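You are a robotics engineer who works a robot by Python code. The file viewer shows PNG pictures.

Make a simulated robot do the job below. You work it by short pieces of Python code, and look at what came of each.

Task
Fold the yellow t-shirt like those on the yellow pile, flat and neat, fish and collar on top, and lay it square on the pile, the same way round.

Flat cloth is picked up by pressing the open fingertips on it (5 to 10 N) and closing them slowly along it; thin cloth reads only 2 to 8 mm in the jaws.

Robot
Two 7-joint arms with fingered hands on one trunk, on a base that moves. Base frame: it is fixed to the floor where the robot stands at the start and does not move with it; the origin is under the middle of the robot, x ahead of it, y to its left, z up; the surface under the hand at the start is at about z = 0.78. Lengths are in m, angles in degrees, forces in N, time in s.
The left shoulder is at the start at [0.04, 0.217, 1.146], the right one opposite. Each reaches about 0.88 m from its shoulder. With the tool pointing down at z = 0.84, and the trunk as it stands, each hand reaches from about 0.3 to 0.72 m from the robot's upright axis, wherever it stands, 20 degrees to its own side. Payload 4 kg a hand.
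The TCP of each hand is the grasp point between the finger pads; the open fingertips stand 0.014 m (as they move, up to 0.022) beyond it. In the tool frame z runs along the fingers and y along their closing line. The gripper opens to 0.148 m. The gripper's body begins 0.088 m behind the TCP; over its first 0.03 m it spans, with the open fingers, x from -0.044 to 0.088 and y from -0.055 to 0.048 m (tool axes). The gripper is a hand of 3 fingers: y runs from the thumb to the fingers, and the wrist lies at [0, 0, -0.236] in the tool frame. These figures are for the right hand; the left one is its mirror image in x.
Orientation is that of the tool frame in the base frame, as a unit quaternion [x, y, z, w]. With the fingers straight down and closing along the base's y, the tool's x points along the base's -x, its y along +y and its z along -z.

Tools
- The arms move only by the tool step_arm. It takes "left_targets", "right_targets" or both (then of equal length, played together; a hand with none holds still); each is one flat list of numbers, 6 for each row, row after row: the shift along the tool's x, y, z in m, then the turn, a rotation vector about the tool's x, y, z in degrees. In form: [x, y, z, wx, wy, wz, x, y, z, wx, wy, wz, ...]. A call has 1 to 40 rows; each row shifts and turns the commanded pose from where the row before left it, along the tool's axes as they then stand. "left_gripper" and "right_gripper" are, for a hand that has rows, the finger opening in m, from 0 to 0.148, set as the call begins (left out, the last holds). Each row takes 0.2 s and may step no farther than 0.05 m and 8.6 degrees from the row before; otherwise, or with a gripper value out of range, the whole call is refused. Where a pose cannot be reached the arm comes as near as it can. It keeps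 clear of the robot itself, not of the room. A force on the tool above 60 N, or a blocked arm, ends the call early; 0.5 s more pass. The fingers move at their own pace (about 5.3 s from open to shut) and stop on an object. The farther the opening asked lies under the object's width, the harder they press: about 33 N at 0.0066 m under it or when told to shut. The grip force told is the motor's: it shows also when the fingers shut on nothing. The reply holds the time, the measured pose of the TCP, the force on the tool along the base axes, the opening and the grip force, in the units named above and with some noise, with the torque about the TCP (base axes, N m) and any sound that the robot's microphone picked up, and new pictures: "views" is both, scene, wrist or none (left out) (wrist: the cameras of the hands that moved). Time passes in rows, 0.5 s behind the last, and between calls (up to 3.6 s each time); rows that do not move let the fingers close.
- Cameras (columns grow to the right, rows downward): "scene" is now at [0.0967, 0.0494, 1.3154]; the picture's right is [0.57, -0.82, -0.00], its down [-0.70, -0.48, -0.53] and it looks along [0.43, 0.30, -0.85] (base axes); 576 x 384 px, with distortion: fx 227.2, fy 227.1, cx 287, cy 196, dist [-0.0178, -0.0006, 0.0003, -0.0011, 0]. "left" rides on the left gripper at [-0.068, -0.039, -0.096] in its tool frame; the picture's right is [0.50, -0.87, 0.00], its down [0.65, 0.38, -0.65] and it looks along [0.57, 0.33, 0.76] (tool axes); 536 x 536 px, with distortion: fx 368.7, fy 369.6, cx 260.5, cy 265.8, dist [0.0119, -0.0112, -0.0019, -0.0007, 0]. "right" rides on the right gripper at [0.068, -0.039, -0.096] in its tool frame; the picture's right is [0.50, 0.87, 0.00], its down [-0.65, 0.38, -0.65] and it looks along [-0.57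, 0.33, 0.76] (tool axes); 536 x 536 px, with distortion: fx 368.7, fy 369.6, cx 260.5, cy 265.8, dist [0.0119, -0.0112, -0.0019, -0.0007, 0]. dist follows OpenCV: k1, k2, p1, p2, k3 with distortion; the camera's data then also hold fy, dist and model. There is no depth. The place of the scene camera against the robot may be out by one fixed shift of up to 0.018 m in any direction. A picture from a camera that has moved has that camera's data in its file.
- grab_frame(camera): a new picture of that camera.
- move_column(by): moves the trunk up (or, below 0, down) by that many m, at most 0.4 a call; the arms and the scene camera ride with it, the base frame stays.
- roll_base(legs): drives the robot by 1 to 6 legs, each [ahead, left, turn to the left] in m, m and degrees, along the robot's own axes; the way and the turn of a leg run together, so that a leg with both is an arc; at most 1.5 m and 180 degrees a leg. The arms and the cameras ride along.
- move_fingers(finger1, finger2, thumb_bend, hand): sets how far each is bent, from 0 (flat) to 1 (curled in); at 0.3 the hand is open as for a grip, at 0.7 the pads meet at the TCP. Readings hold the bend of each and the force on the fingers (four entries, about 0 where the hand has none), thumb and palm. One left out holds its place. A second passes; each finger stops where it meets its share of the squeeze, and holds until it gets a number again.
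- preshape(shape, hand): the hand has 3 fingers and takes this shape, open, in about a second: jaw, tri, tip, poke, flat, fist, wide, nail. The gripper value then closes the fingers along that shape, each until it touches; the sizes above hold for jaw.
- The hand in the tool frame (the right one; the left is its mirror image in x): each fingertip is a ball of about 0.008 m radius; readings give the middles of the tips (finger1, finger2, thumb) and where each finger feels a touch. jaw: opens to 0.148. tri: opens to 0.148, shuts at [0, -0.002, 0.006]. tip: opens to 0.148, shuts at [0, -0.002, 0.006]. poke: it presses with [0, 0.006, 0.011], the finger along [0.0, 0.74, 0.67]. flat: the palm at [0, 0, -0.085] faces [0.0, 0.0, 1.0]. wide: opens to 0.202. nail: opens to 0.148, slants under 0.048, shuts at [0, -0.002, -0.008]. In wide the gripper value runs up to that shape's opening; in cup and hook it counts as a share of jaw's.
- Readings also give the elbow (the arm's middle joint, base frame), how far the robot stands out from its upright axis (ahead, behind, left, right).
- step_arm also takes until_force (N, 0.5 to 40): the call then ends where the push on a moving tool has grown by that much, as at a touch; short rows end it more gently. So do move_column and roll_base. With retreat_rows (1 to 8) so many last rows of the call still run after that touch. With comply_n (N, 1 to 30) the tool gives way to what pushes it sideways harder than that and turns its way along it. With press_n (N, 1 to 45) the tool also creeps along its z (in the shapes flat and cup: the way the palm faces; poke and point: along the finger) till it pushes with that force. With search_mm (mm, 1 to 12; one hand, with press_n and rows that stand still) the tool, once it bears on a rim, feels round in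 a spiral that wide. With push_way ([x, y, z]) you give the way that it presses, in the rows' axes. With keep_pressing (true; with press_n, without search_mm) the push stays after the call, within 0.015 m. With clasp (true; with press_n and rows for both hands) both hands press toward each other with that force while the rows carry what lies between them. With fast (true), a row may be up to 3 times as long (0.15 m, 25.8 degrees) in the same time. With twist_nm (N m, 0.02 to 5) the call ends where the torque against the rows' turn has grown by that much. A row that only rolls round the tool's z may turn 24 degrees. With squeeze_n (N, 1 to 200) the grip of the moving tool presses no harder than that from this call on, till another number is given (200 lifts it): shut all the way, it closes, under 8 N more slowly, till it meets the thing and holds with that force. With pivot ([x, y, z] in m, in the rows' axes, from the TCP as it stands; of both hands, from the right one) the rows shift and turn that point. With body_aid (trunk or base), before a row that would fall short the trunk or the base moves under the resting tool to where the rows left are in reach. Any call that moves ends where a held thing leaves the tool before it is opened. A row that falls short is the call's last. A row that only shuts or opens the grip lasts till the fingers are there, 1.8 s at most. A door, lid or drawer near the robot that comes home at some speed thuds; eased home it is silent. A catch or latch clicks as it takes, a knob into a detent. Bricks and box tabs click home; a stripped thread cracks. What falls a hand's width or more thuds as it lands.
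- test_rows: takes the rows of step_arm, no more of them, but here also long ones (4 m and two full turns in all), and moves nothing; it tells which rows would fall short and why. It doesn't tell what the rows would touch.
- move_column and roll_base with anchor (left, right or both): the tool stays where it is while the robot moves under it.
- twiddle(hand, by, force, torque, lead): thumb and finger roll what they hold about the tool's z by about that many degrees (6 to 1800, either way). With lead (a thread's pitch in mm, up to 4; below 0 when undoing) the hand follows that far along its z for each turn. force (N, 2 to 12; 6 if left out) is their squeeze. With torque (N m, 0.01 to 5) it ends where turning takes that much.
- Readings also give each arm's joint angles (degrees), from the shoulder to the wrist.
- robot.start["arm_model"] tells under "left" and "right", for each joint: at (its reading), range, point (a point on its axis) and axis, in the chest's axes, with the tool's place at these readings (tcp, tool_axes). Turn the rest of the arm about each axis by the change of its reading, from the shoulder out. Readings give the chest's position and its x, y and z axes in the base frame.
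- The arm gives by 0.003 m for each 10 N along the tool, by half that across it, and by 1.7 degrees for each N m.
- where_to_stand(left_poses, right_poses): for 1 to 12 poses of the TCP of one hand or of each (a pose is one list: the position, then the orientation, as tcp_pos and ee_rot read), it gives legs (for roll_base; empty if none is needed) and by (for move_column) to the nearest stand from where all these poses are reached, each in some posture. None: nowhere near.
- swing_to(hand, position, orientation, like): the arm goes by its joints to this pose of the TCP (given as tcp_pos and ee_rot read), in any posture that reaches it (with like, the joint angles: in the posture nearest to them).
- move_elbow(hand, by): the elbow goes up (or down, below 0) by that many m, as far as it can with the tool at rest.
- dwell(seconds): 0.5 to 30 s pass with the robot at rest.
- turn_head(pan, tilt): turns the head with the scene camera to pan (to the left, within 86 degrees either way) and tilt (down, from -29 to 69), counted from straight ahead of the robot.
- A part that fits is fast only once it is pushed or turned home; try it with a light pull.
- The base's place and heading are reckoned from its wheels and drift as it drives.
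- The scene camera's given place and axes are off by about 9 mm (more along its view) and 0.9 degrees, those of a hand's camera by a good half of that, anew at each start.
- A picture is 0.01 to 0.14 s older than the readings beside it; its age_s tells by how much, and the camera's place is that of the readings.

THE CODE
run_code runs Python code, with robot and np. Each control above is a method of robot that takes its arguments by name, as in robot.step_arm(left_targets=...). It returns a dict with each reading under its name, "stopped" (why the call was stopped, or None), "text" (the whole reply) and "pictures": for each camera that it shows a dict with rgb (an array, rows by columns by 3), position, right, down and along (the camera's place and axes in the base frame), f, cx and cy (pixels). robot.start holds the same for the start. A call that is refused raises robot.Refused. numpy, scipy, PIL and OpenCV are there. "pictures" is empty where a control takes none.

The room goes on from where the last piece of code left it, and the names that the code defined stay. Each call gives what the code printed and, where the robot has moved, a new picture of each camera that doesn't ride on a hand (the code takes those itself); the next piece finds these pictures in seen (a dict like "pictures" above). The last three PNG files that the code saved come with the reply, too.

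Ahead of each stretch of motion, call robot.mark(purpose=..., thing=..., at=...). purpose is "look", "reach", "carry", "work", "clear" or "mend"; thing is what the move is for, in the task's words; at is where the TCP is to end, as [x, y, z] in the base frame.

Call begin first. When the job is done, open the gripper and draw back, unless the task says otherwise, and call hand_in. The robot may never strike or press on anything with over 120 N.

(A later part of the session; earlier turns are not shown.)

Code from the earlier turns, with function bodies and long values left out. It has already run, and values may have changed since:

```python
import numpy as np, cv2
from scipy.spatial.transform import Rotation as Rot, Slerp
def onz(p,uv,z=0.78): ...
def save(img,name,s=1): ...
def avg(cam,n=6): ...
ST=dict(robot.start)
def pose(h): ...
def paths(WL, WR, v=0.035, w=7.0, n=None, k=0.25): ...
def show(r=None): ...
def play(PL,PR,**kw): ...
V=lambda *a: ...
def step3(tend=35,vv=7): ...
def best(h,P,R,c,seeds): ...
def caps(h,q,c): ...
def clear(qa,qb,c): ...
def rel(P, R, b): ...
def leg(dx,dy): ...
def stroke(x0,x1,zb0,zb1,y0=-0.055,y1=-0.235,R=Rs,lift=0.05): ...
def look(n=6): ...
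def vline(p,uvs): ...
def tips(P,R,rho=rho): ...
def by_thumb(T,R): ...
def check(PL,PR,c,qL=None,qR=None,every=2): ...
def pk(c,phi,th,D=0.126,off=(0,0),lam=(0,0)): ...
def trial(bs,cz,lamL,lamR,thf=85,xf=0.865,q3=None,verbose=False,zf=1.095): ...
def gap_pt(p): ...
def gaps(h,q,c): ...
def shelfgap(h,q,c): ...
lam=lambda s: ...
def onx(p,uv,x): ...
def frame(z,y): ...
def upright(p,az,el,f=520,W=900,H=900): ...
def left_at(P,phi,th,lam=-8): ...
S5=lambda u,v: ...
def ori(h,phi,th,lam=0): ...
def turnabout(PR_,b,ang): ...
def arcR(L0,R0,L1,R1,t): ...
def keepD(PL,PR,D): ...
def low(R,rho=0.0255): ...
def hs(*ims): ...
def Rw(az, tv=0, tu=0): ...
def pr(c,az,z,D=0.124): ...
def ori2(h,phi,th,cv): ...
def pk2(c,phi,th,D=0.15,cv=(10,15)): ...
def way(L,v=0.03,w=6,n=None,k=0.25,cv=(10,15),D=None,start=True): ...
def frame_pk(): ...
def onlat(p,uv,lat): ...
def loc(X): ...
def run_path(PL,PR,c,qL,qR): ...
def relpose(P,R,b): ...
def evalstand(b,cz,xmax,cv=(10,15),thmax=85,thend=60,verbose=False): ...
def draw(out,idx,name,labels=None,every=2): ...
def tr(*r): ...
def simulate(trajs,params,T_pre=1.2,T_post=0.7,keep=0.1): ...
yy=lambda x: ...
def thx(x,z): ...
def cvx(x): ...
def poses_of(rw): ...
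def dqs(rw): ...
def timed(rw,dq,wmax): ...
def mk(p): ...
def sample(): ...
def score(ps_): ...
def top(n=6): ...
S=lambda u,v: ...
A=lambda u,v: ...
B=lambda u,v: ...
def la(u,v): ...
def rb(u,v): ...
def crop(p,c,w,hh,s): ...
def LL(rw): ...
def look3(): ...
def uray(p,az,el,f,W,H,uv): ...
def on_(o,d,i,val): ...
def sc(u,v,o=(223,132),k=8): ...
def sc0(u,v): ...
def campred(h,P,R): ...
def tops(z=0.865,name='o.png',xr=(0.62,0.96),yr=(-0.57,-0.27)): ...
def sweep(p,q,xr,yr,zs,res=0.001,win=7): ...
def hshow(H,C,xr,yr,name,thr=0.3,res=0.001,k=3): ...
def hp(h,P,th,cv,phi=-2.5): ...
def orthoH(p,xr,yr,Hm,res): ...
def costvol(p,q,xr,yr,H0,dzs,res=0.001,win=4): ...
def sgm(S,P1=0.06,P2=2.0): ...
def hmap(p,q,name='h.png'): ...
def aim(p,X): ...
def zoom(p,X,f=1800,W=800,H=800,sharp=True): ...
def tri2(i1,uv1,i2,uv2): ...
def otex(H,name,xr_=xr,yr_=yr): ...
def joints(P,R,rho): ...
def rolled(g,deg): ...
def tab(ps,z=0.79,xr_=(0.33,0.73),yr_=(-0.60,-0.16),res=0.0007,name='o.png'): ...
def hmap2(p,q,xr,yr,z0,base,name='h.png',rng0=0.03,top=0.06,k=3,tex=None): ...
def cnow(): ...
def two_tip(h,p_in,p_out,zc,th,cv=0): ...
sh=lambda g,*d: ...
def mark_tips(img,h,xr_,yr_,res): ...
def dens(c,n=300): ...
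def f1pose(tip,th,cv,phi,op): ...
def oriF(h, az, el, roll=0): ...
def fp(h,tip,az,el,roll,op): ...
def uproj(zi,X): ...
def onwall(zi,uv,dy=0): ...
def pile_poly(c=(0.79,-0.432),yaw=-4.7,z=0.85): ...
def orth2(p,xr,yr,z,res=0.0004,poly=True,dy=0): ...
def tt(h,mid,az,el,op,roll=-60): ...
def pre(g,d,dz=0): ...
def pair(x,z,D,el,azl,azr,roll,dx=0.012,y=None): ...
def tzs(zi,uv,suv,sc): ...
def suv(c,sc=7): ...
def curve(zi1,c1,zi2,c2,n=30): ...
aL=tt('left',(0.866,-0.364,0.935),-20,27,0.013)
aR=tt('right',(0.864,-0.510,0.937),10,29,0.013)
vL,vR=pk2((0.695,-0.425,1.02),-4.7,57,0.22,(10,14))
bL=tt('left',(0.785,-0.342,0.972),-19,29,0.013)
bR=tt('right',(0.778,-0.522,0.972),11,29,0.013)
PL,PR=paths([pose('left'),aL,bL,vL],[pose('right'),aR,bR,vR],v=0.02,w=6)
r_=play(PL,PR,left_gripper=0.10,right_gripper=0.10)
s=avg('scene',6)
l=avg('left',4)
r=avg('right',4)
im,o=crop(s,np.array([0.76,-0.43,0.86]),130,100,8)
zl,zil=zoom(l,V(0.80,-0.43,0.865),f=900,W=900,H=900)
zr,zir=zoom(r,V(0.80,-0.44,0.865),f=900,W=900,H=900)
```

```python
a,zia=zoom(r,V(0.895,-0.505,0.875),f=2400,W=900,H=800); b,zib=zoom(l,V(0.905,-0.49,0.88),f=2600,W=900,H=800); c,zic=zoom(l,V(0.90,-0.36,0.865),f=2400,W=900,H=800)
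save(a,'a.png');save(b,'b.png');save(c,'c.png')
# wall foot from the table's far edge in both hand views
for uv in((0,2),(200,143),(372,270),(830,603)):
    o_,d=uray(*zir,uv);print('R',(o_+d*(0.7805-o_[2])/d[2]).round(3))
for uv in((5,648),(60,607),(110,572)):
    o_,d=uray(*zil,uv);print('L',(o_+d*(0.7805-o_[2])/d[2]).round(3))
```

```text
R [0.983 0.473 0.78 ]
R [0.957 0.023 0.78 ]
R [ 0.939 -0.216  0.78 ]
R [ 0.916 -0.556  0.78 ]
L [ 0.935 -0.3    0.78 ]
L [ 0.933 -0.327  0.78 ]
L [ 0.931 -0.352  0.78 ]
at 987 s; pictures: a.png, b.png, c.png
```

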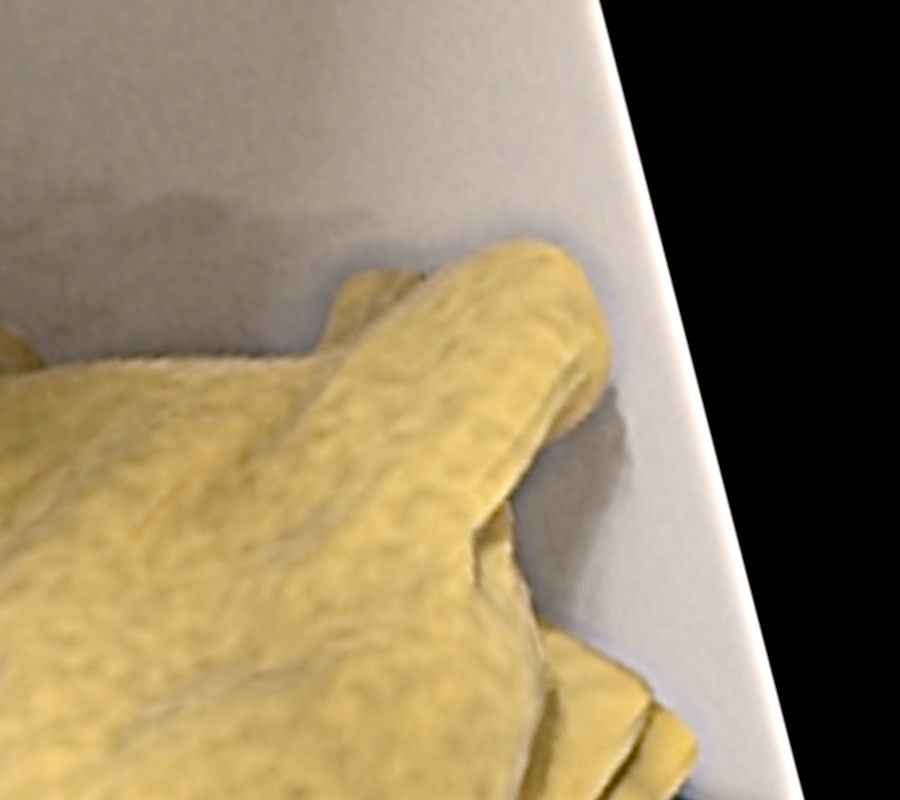

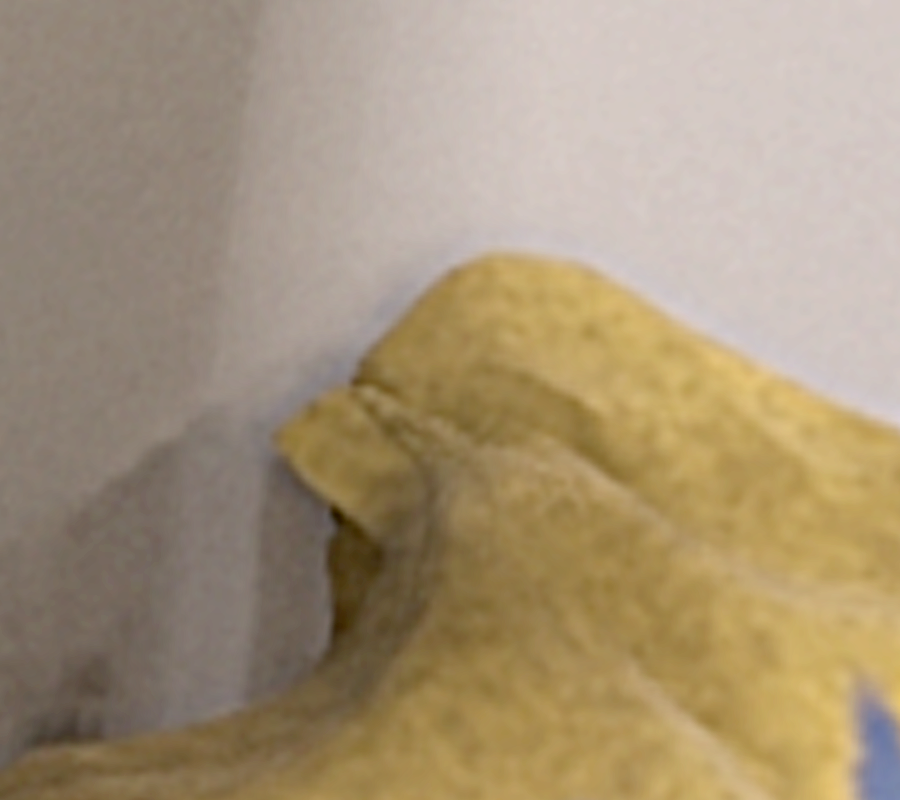

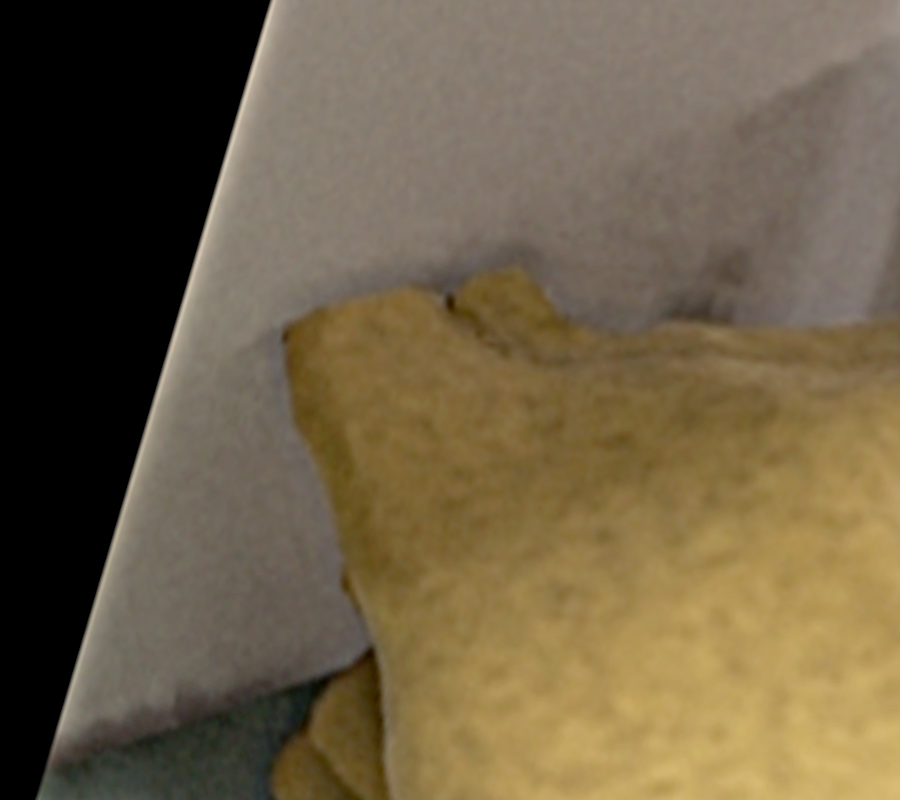

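```python
l0,r0,s0=l,r,s
aL=tt('left',(0.742,-0.362,0.935),-21,46,0.02); aR=tt('right',(0.734,-0.503,0.932),14,46,0.02)
hL=tt('left',(0.745,-0.365,0.902),-21,48,0.02); hR=tt('right',(0.737,-0.502,0.897),14,48,0.02)
eL=tt('left',(0.725,-0.363,0.87),-21,48,0.02); eR=tt('right',(0.717,-0.500,0.868),14,48,0.02)
PL,PR=paths([pose('left'),aL,hL],[pose('right'),aR,hR],v=0.012,w=4);print(len(PL))
Q=paths([hL,eL],[hR,eR],n=3)
check(PL+Q[0],PR+Q[1],cnow(),None,None,3)
print([k for k in ST if k.startswith('left')])
```

```text
14
0 [ 0.697 -0.425  1.016] e 0.000 0.000 shelf 0.088 0.080 arm 0.125 [ 116   20 -115   95   69  -60  -73] [  94   42  -81   98 -144   67   38]
3 [ 0.715 -0.428  0.998] e 0.000 0.000 shelf 0.069 0.071 arm 0.093 [ 114   16 -116   87   76  -56  -84] [  94   38  -83   91 -139   66   32]
6 [ 0.732 -0.431  0.97 ] e 0.000 0.000 shelf 0.056 0.050 arm 0.064 [ 111   12 -116   77   85  -53  -98] [  94   33  -85   82 -133   66   23]
9 [ 0.741 -0.433  0.941] e 0.000 0.000 shelf 0.056 0.044 arm 0.050 [ 107    9 -115   69   93  -53 -110] [  93   29  -87   75 -129   66   15]
12 [ 0.743 -0.434  0.914] e 0.000 0.000 shelf 0.073 0.058 arm 0.046 [ 105    8 -115   66   93  -53 -112] [  91   28  -88   73 -129   65   14]
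15 [ 0.73  -0.432  0.889] e 0.000 0.000 shelf 0.102 0.085 arm 0.046 [ 104    9 -117   71   87  -51 -106] [  89   30  -88   78 -132   64   19]
16 [ 0.724 -0.432  0.879] e 0.000 0.000 shelf 0.113 0.096 arm 0.046 [ 104    9 -118   73   85  -51 -103] [  88   31  -89   80 -133   64   20]
['left_tcp_pos', 'left_ee_rot', 'left_contact_force', 'left_torque', 'left_opening', 'left_finger_force', 'left_shape', 'left_bend', 'left_finger forces', 'left_fingertips', 'left_joint angles', 'left_elbow', "left joints allow a turn about the tool's z of", 'left_mean force', 'left_touch']
at 987 s; pictures: none, as the robot has not moved
```

```python
robot.mark(purpose='reach',thing='yellow t-shirt',at=list(map(float,hR[0])))
r_=play(PL+[PL[-1]]*2,PR+[PR[-1]]*2,left_gripper=0.02,right_gripper=0.02); show(r_)
for h in('left','right'): print(h,ST[h+'_finger forces'],ST.get(h+'_touch'),ST[h+'_mean force'],ST[h+'_fingertips'])
F0={h:np.array(r_[h+'_mean force']) for h in('left','right')}
s=avg('scene',4); l=avg('left',4); r=avg('right',4)
Hh,Cc=hmap2(l,l0,(0.68,0.86),(-0.48,-0.31),0.875,0.84,name='h.png',k=5)
Hh,Cc=hmap2(r,r0,(0.68,0.86),(-0.55,-0.38),0.875,0.84,name='h2.png',k=5)
zl,zil=zoom(l,V(0.76,-0.40,0.875),f=480,W=600,H=600); zr,zir=zoom(r,V(0.755,-0.47,0.875),f=480,W=600,H=600)
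save(np.hstack([zl,zr]),'z.png')
```

```text
stopped: None t 990.4
left [0.7476, -0.3662, 0.9128] z-axis [ 0.63 -0.24 -0.74] F [-0.7, -1.5, 1.7] open 0.0196 grip 0.0 q [105.2, 8.7, -115.1, 68.4, 91.4, -52.8, -109.4] elb [0.429, -0.09, 1.15]
right [0.74, -0.5006, 0.9077] z-axis [ 0.65  0.17 -0.74] F [0.1, 0.3, 0.7] open 0.0197 grip 0.0 q [90.6, 29.0, -87.1, 75.0, -129.6, 65.5, 14.9] elb [0.352, -0.697, 1.072]
base [0.0134, -0.2952, -5.3] chest [0.0186, -0.2991, 1.066]
   left_mean force : [-0.79, -1.26, 1.78]
   right_mean force : [-0.14, 0.09, 0.58]
   left joints allow a turn about the tool's z of : [60.0, -290.0]
   right joints allow a turn about the tool's z of : [180.0, -200.0]
left [0.0, 0.0, 0.1, 0.0, 0.0, 0.1] [[-0.0471, 0.0235, -0.0043], None, None] [-0.79, -1.26, 1.78] [[-0.0154, 0.0074, 0.006], [0.0152, 0.0082, 0.0064], [0.0005, -0.0174, 0.0058]]
right [0.1, 0.0, 0.0, 0.0, 0.1, 0.0] [[0.008, 0.0011, 0.015], None, [-0.0012, -0.0066, 0.0149]] [-0.14, 0.09, 0.58] [[0.0142, 0.009, 0.0066], [-0.0147, 0.0095, 0.0059], [0.0, -0.0182, 0.0063]]
at 990 s; pictures: scene, h.png, h2.png, z.png
```

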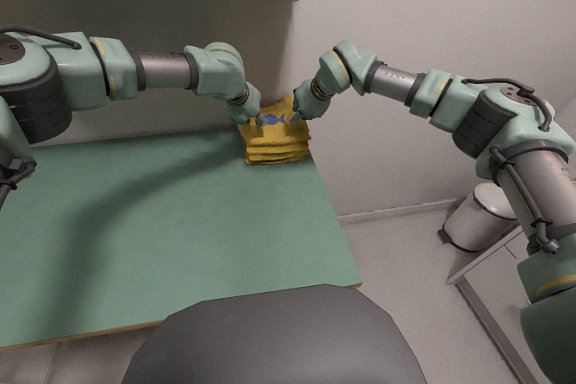

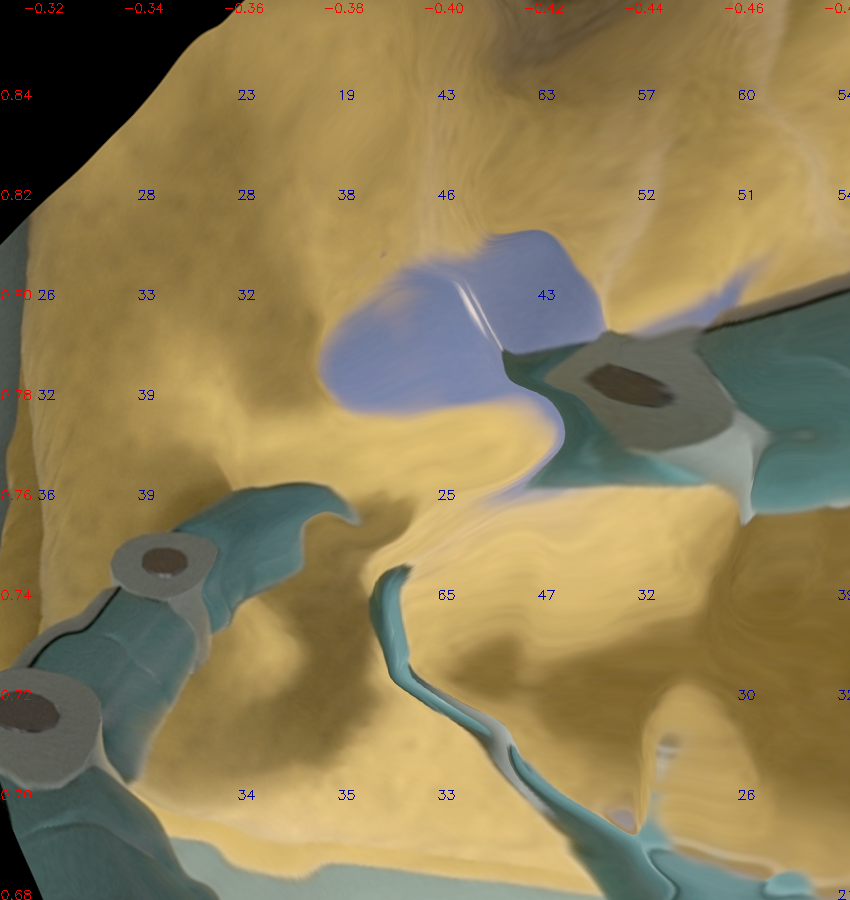

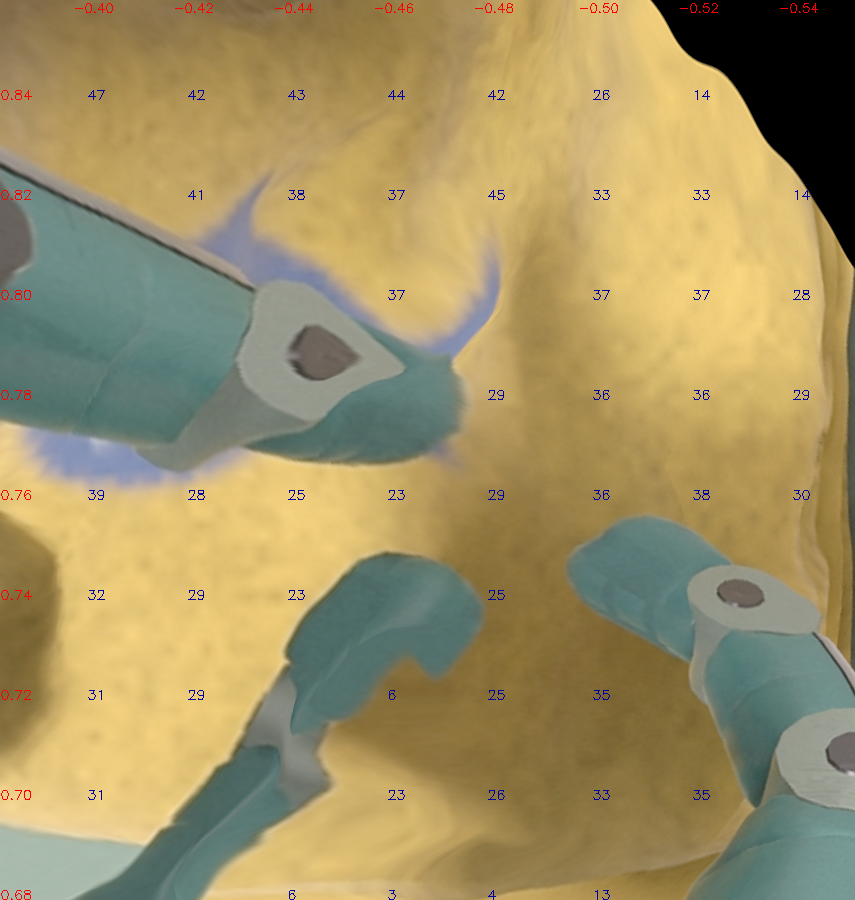

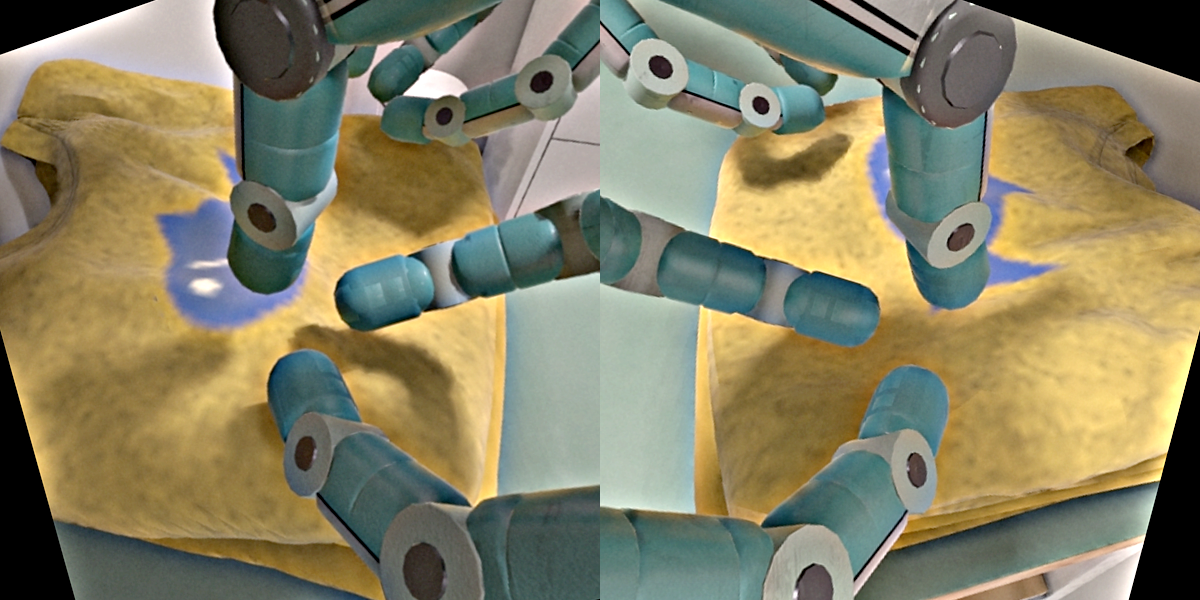

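```python
pL=tt('left',(0.745,-0.365,0.875),-21,48,0.02); pR=tt('right',(0.737,-0.504,0.870),14,48,0.02)
PL,PR=paths([pose('left'),pL],[pose('right'),pR],n=6)
robot.mark(purpose='work',thing='yellow t-shirt',at=list(map(float,pR[0])))
r_=play(PL+[PL[-1]]*2,PR+[PR[-1]]*2); show(r_)
for h in('left','right'): print(h,r_[h+'_finger forces'],r_.get(h+'_touch'),(np.array(r_[h+'_mean force'])-F0[h]).round(2),r_[h+'_fingertips'])
s=avg('scene',4); l=avg('left',4); r=avg('right',4)
zl,zil=zoom(l,V(0.77,-0.40,0.875),f=430,W=600,H=600); zr,zir=zoom(r,V(0.765,-0.47,0.875),f=430,W=600,H=600)
save(np.hstack([zl,zr]),'z.png')
im,o=crop(s,np.array([0.76,-0.43,0.86]),130,100,8); save(im,'s1.png')
```

```text
stopped: None t 992.1
left [0.7474, -0.3659, 0.8861] z-axis [ 0.63 -0.24 -0.74] F [-0.7, -1.3, 2.1] open 0.0196 grip 0.1 q [103.4, 8.2, -117.3, 68.5, 88.4, -50.1, -108.3] elb [0.431, -0.093, 1.139]
right [0.7394, -0.5033, 0.8809] z-axis [ 0.65  0.17 -0.74] F [-0.1, 0.5, 0.4] open 0.0197 grip 0.1 q [87.8, 29.4, -87.2, 75.3, -131.2, 63.2, 16.3] elb [0.35, -0.7, 1.056]
base [0.0134, -0.2952, -5.3] chest [0.0186, -0.2991, 1.0662]
   left_mean force : [-0.57, -1.51, 1.81]
   right_mean force : [0.03, 0.17, 0.66]
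   left joints allow a turn about the tool's z of : [60.0, -280.0]
   right joints allow a turn about the tool's z of : [180.0, -200.0]
left [0.0, 0.0, 0.0, 0.1, 0.1, 0.1] None [ 0.22 -0.25  0.03] [[-0.0154, 0.0074, 0.006], [0.0152, 0.0082, 0.0064], [0.0005, -0.0174, 0.0058]]
right [0.1, 0.1, 0.0, 0.0, 0.0, 0.0] None [0.17 0.08 0.08] [[0.0142, 0.009, 0.0066], [-0.0147, 0.0095, 0.0059], [0.0, -0.0182, 0.0063]]
at 992 s; pictures: scene, z.png, s1.png
```

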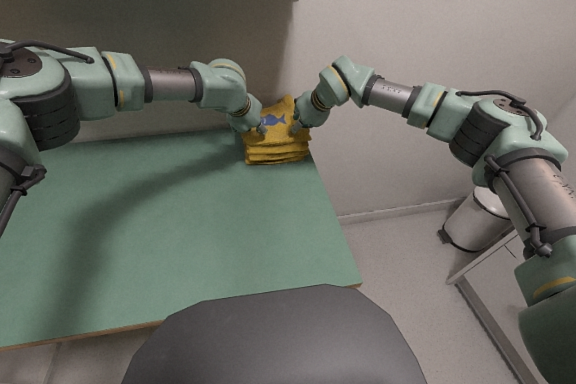

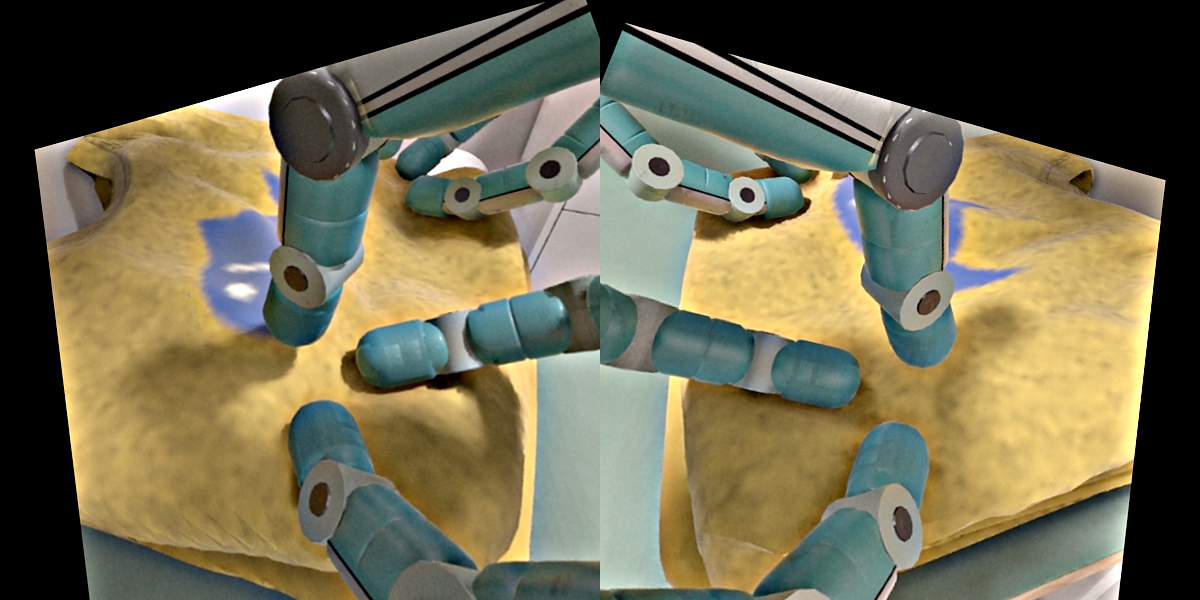

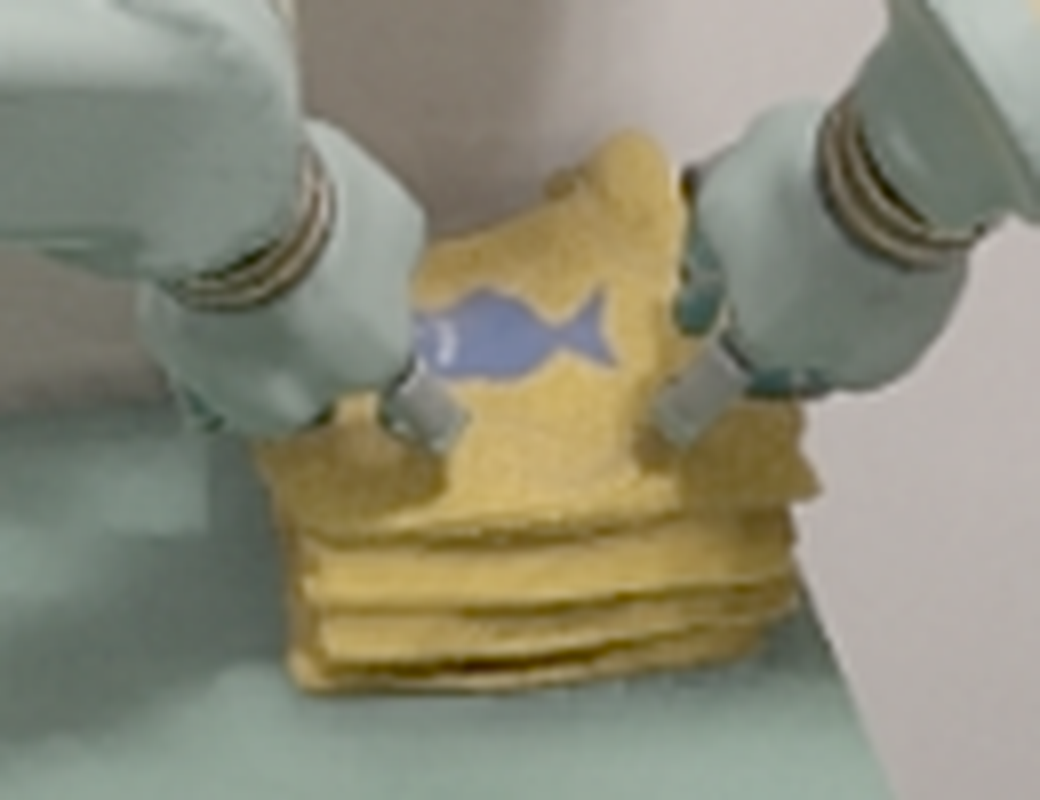

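```python
pL=tt('left',(0.743,-0.365,0.865),-21,48,0.02); pR=tt('right',(0.735,-0.504,0.862),14,48,0.02)
qL=tt('left',(0.737,-0.3645,0.864),-21,48,0.02); qR=tt('right',(0.729,-0.5035,0.861),14,48,0.02)
PL,PR=paths([pose('left'),pL,qL],[pose('right'),pR,qR],n=6)
robot.mark(purpose='work',thing='yellow t-shirt',at=list(map(float,qR[0])))
r_=play(PL+[PL[-1]]*2,PR+[PR[-1]]*2); show(r_)
for h in('left','right'): print(h,r_[h+'_finger forces'],r_.get(h+'_touch'),(np.array(r_[h+'_mean force'])-F0[h]).round(2),r_[h+'_fingertips'])
s=avg('scene',4); l=avg('left',4); r=avg('right',4)
zl,zil=zoom(l,V(0.77,-0.40,0.875),f=430,W=600,H=600); zr,zir=zoom(r,V(0.765,-0.47,0.875),f=430,W=600,H=600)
save(np.hstack([zl,zr]),'z.png')
im,o=crop(s,np.array([0.76,-0.43,0.86]),130,100,8); save(im,'s1.png')
```

```text
stopped: None t 993.9
left [0.7404, -0.3654, 0.8742] z-axis [ 0.62 -0.24 -0.75] F [-0.3, -1.3, 1.9] open 0.0194 grip 0.1 q [102.8, 8.5, -117.8, 70.3, 86.6, -50.1, -105.2] elb [0.432, -0.091, 1.135]
right [0.7314, -0.5031, 0.8711] z-axis [ 0.65  0.16 -0.74] F [1.4, 0.1, 1.7] open 0.0194 grip 0.1 q [87.1, 30.1, -87.8, 77.9, -133.6, 63.6, 19.1] elb [0.348, -0.704, 1.051]
base [0.0134, -0.2952, -5.3] chest [0.0185, -0.299, 1.0662]
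   left_mean force : [-0.06, -1.11, 2.04]
   right_mean force : [1.14, 0.01, 1.51]
   left joints allow a turn about the tool's z of : [60.0, -280.0]
   right joints allow a turn about the tool's z of : [180.0, -210.0]
left [0.1, 0.1, 0.0, 0.0, 0.0, 0.0] None [0.73 0.15 0.26] [[-0.0154, 0.0074, 0.006], [0.0163, 0.0087, 0.0057], [0.0005, -0.0174, 0.0058]]
right [0.0, 0.1, 0.1, 0.0, 0.1, 0.0] None [ 1.28 -0.08  0.93] [[0.0162, 0.008, 0.0058], [-0.0147, 0.0095, 0.0059], [0.0, -0.0182, 0.0063]]
at 994 s; pictures: scene, z.png, s1.png
```

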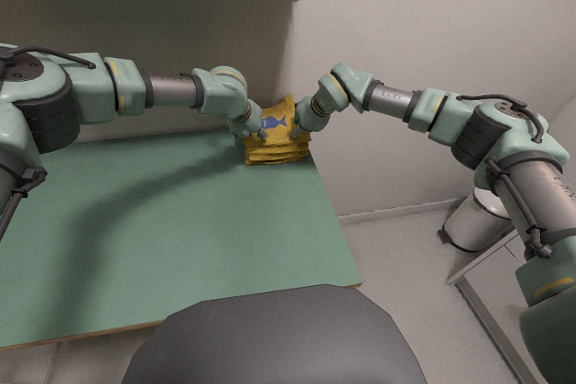

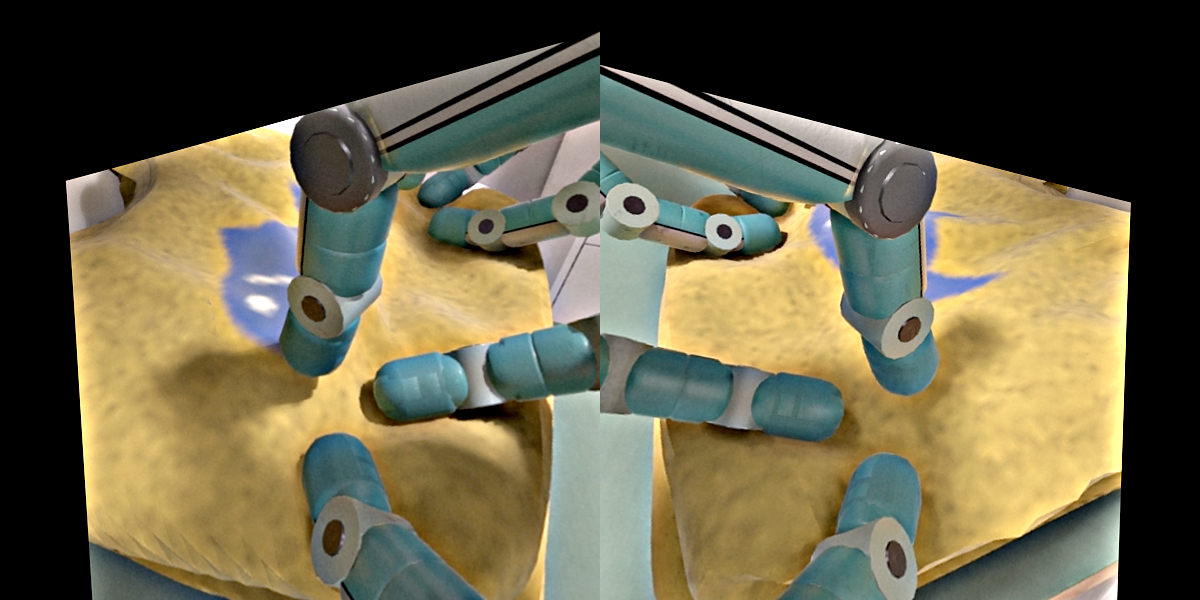

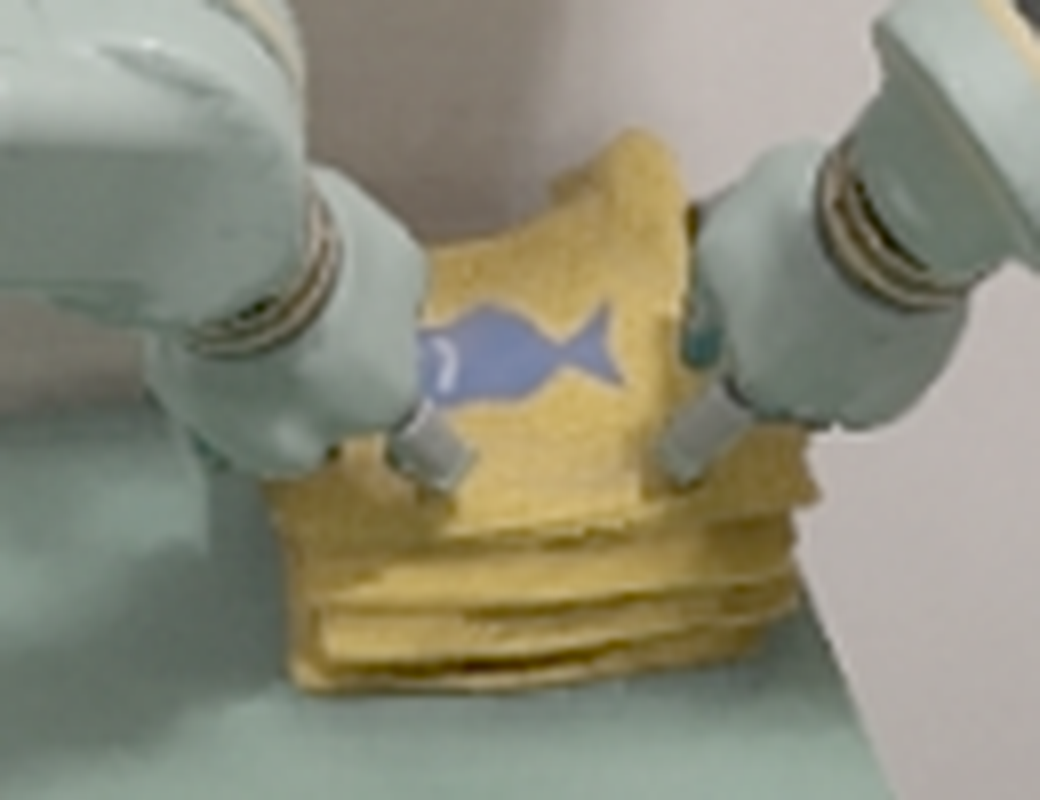

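```python
print('tail low',tzs(zir,(406,274),(624,386),8),'was 0.765..0.767,-0.472,0.866')
print('tail top',tzs(zir,(375,216),(610,299),8),'was 0.814,-0.476,0.879')
print('fin',tzs(zil,(220,228),(492,302),8),'was 0.828,-0.431,0.875')
o_,d=uray(*zil,(260,303));print('eye',[(o_+d*(z-o_[2])/d[2]).round(3) for z in(0.875,0.88)],'was 0.794,-0.392,0.882')
```

```text
tail low (array([ 0.804, -0.472,  0.857]), [array([-1.8, -5.1]), array([41.3, 13.3])]) was 0.765..0.767,-0.472,0.866
tail top (array([ 0.792, -0.468,  0.893]), [array([-0.7, -2.5]), array([23.6,  6.5])]) was 0.814,-0.476,0.879
fin (array([ 0.813, -0.426,  0.879]), [array([ 0.1, -0.7]), array([-5.3,  1. ])]) was 0.828,-0.431,0.875
eye [array([ 0.783, -0.394,  0.875]), array([ 0.78 , -0.389,  0.88 ])] was 0.794,-0.392,0.882
at 994 s; pictures: none, as the robot has not moved
```

```python
qL=tt('left',(0.729,-0.364,0.864),-21,48,0.02); qR=tt('right',(0.720,-0.503,0.862),14,48,0.02)
uL=tt('left',(0.728,-0.364,0.912),-21,46,0.02); uR=tt('right',(0.719,-0.503,0.910),14,46,0.02)
P1L,P1R=paths([pose('left'),qL],[pose('right'),qR],n=4)
P2L,P2R=paths([qL,uL],[qR,uR],n=7)
robot.mark(purpose='work',thing='yellow t-shirt',at=list(map(float,qR[0])))
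r_=play(P1L+[P1L[-1]]+P2L,P1R+[P1R[-1]]+P2R); show(r_)
s=avg('scene',4); l=avg('left',4); r=avg('right',4)
zl,zil=zoom(l,V(0.78,-0.41,0.87),f=520,W=800,H=700); zr,zir=zoom(r,V(0.775,-0.46,0.87),f=520,W=800,H=700)
save(zl,'zl.png');save(zr,'zr.png')
im,o=crop(s,np.array([0.76,-0.43,0.86]),130,100,8); save(im,'s1.png')
```

```text
stopped: None t 996.9
left [0.7291, -0.3646, 0.9223] z-axis [ 0.65 -0.25 -0.72] F [-0.6, -1.4, 1.1] open 0.0196 grip 0.2 q [107.9, 10.6, -116.7, 76.4, 86.1, -52.7, -101.5] elb [0.425, -0.077, 1.166]
right [0.7212, -0.5022, 0.9209] z-axis [ 0.67  0.17 -0.72] F [-0.4, 0.2, 0.1] open 0.019 grip 0.0 q [91.9, 32.4, -88.1, 82.7, -132.4, 65.9, 20.3] elb [0.34, -0.716, 1.079]
base [0.0134, -0.2952, -5.3] chest [0.0184, -0.2991, 1.0662]
   left joints allow a turn about the tool's z of : [70.0, -270.0]
   right joints allow a turn about the tool's z of : [180.0, -210.0]
at 997 s; pictures: scene, zl.png, zr.png, s1.png
```

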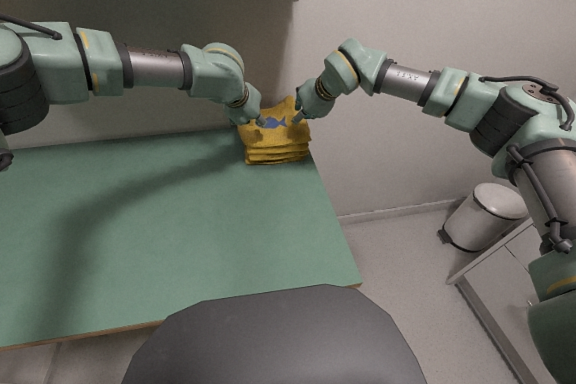

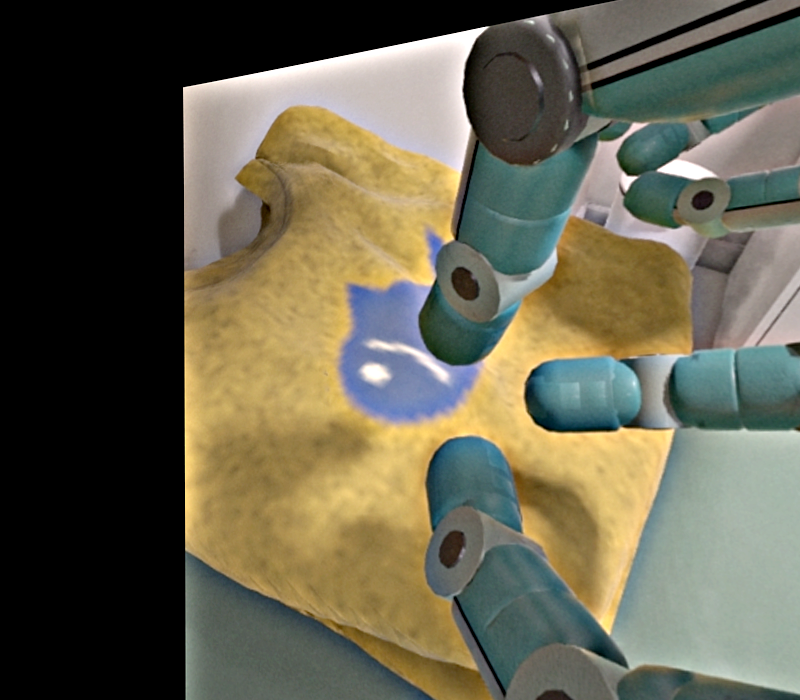

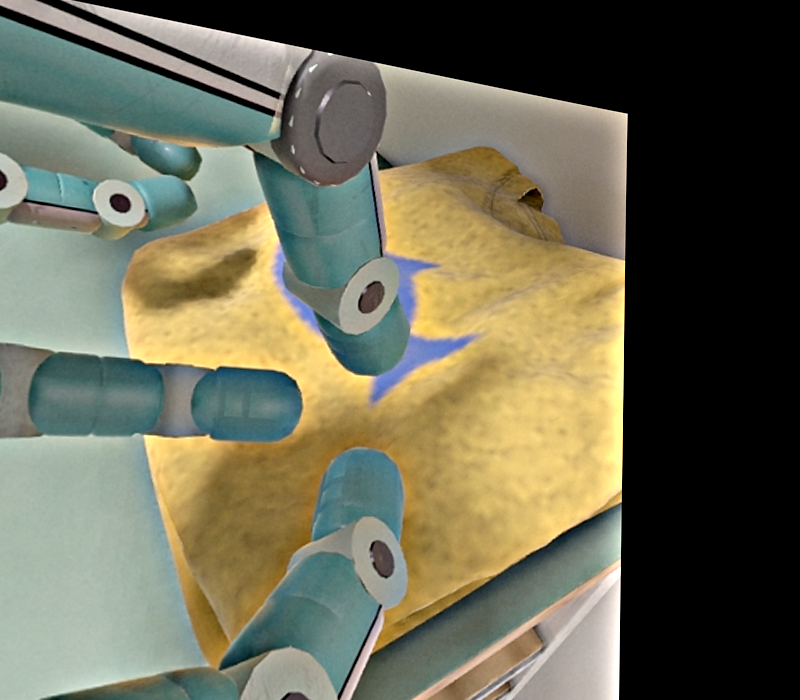

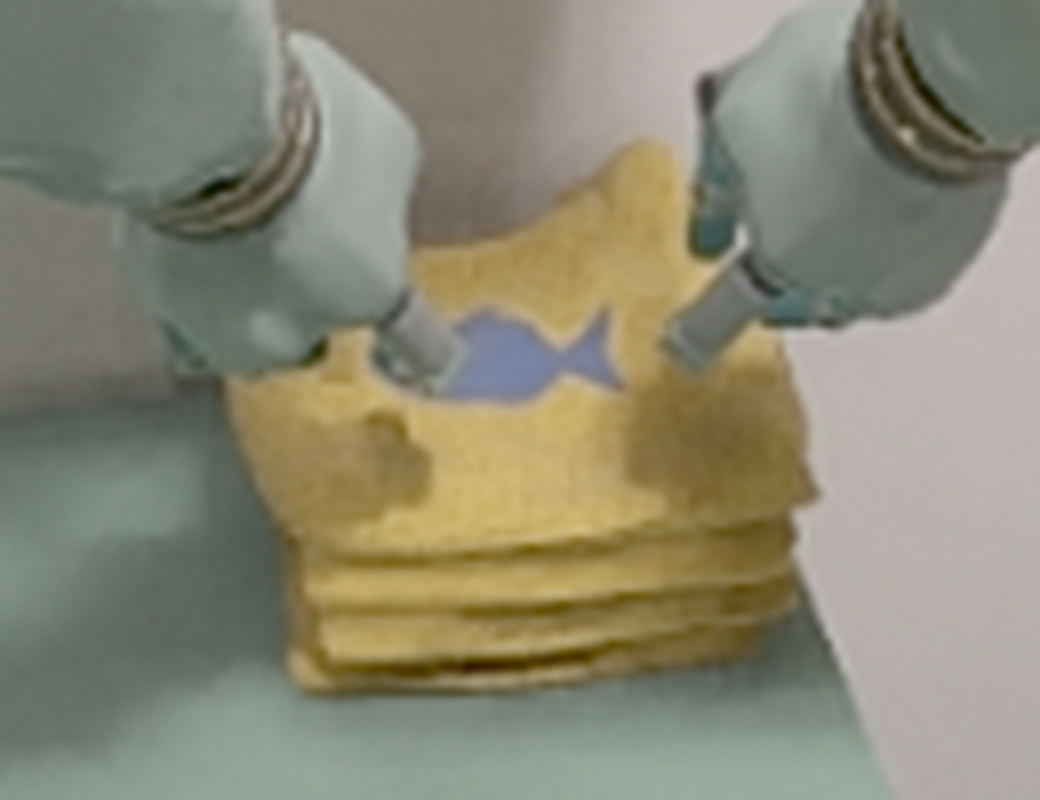

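```python
print('fin',tri2(zil,(348,284),zir,(439,266)),'was 0.828,-0.431,0.875')
print('tail top',tri2(zil,(429,229),zir,(481,334)),'was 0.814,-0.476,0.879')
print('tail low',tzs(zir,(372,403),(624,389),8),'was 0.767,-0.472,0.866')
print('R shoulder',tzs(zil,(300,106),(645,140),8),'was 0.909,-0.505,0.897')
print('fold',onz(s,np.array([suv(c,8) for c in((305,545),(420,558),(540,552),(680,535),(815,500))]),0.845).round(3))
print('pile',onz(s,np.array([suv(c,8) for c in((312,602),(420,610),(540,608),(680,592),(790,578))]),0.822).round(3))
a,zia=zoom(l,V(0.88,-0.49,0.875),f=1900,W=900,H=800); save(a,'a.png')
Hh,Cc=hmap2(l,r,(0.67,0.93),(-0.56,-0.31),0.875,0.84,name='h.png',k=4)
```

```text
fin (array([ 0.815 , -0.43  ,  0.8748]), 0.0001) was 0.828,-0.431,0.875
tail top (array([ 0.7995, -0.4771,  0.8792]), 0.0015) was 0.814,-0.476,0.879
tail low (array([ 0.757, -0.469,  0.863]), [array([0.5, 0.5]), array([-4.2, -0.2])]) was 0.767,-0.472,0.866
R shoulder (array([ 0.886, -0.507,  0.905]), [array([ 0.1, -0.8]), array([-4.5,  1.3])]) was 0.909,-0.505,0.897
fold [[ 0.711 -0.335  0.845]
 [ 0.693 -0.375  0.845]
 [ 0.686 -0.419  0.845]
 [ 0.685 -0.472  0.845]
 [ 0.695 -0.528  0.845]]
pile [[ 0.706 -0.334  0.822]
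 [ 0.692 -0.373  0.822]
 [ 0.683 -0.418  0.822]
 [ 0.68  -0.472  0.822]
 [ 0.679 -0.515  0.822]]
at 997 s; pictures: a.png, h.png
```

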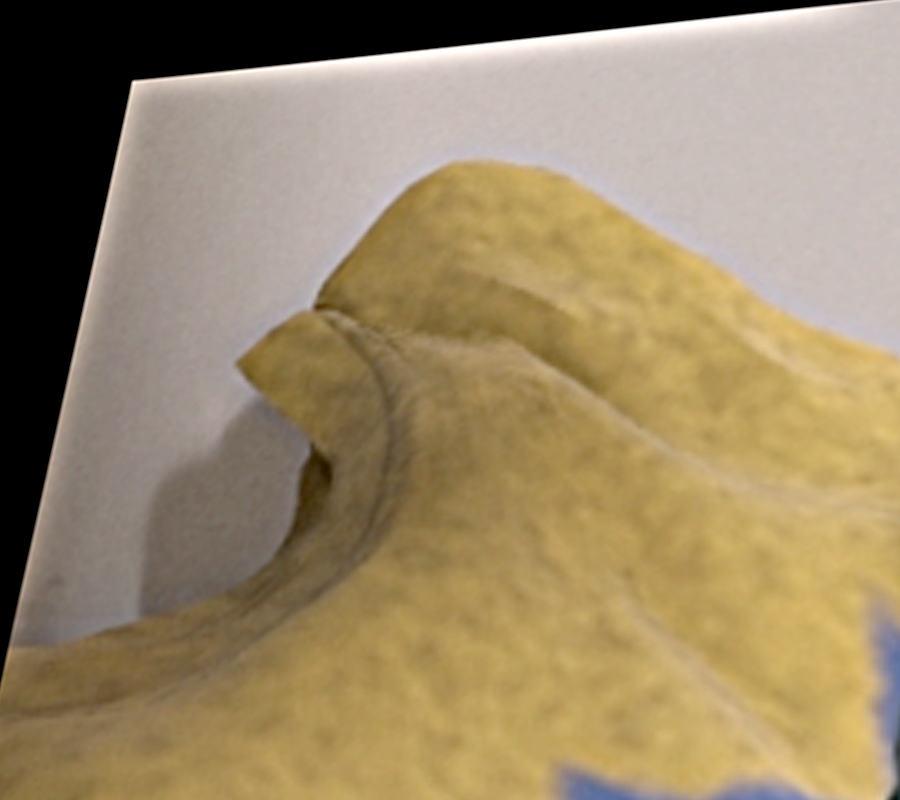

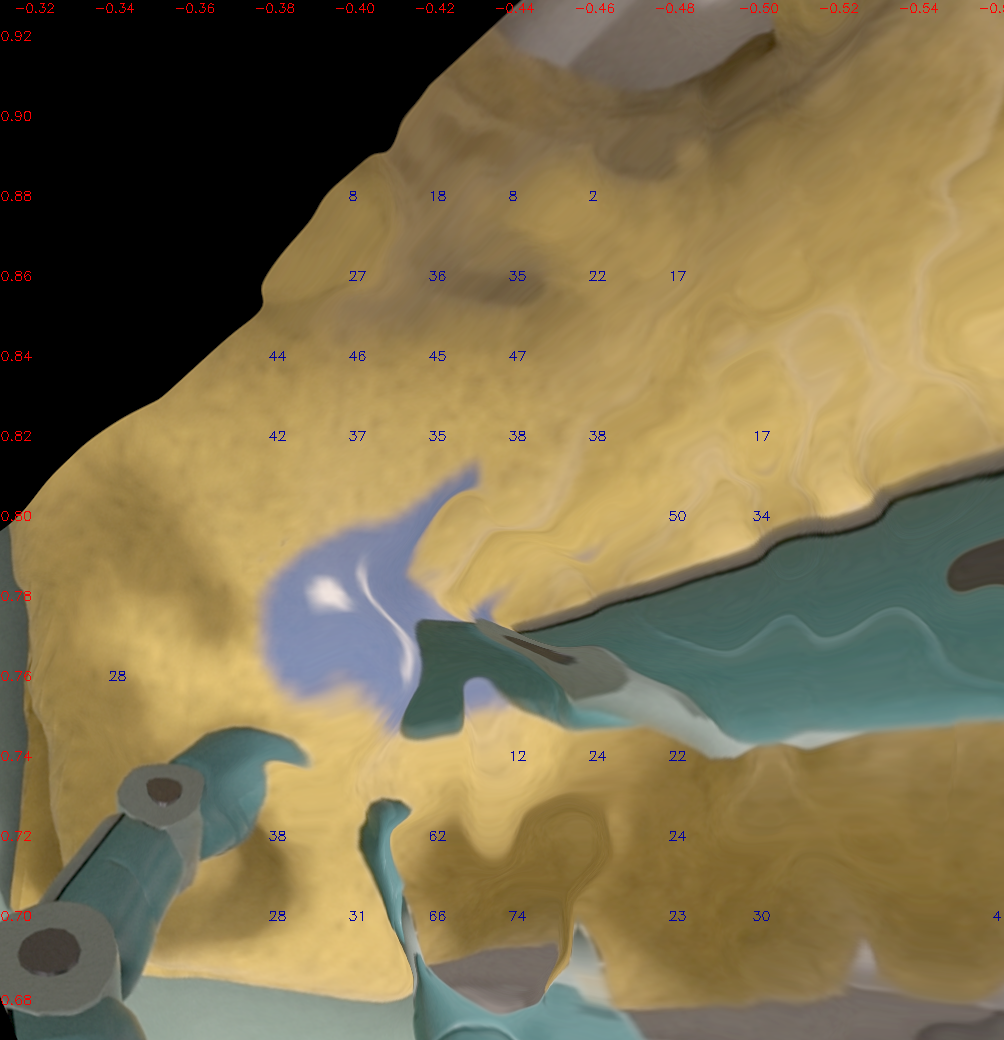

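```python
mR=tt('right',(0.78,-0.512,0.935),13,36,0.02); hR=tt('right',(0.845,-0.515,0.938),10,29,0.02)
mL=(0.5*(pose('left')[0]+vL[0])+V(0,0,0.005),Slerp([0,1],Rot.concatenate([pose('left')[1],vL[1]]))(0.5))
PL,PR=paths([pose('left'),mL,vL],[pose('right'),mR,hR],v=0.014,w=4);check(PL,PR,cnow(),None,None,3)
robot.mark(purpose='reach',thing='shoulder corner of the yellow t-shirt',at=list(map(float,hR[0])))
r_=play(PL,PR,left_gripper=0.10); show(r_)
s=avg('scene',4); l=avg('left',4); r=avg('right',4)
zl,zil=zoom(l,V(0.80,-0.43,0.865),f=900,W=900,H=900); zr,zir=zoom(r,V(0.875,-0.505,0.88),f=900,W=900,H=800)
save(zl,'zl.png');save(zr,'zr.png')
im,o=crop(s,np.array([0.76,-0.43,0.86]),130,100,8); save(im,'s1.png')
```

```text
0 [ 0.727 -0.433  0.925] e 0.000 0.000 shelf 0.080 0.067 arm 0.052 [ 108   11 -117   76   86  -52 -102] [  91   32  -88   80 -132   65   19]
3 [ 0.738 -0.43   0.947] e 0.000 0.000 shelf 0.076 0.057 arm 0.074 [ 111   14 -117   82   81  -53  -93] [  90   30  -86   75 -133   59   19]
6 [ 0.753 -0.424  0.966] e 0.000 0.000 shelf 0.077 0.054 arm 0.101 [ 114   17 -117   89   75  -56  -83] [  88   27  -83   67 -134   52   19]
9 [ 0.769 -0.418  0.98 ] e 0.000 0.000 shelf 0.085 0.058 arm 0.118 [ 116   20 -116   94   71  -59  -75] [  87   22  -81   55 -133   45   17]
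11 [ 0.774 -0.415  0.984] e 0.000 0.000 shelf 0.088 0.061 arm 0.119 [ 117   21 -116   96   69  -60  -72] [  86   19  -80   50 -132   42   15]
stopped: None t 1000.5
left [0.7027, -0.3151, 1.0196] z-axis [ 0.81 -0.23 -0.54] F [-1.4, -1.9, 1.8] open 0.0994 grip 0.1 q [117.9, 20.7, -116.1, 97.5, 69.1, -61.4, -69.8] elb [0.397, -0.011, 1.219]
right [0.8442, -0.5155, 0.9491] z-axis [ 0.86  0.14 -0.49] F [0.1, 0.6, 1.4] open 0.019 grip 0.1 q [86.2, 20.4, -79.9, 53.2, -135.0, 43.6, 17.8] elb [0.374, -0.648, 1.048]
base [0.0134, -0.2952, -5.3] chest [0.0185, -0.2986, 1.0658]
   left joints allow a turn about the tool's z of : [120.0, -260.0]
   right joints allow a turn about the tool's z of : [180.0, -210.0]
at 1001 s; pictures: scene, zl.png, zr.png, s1.png
```

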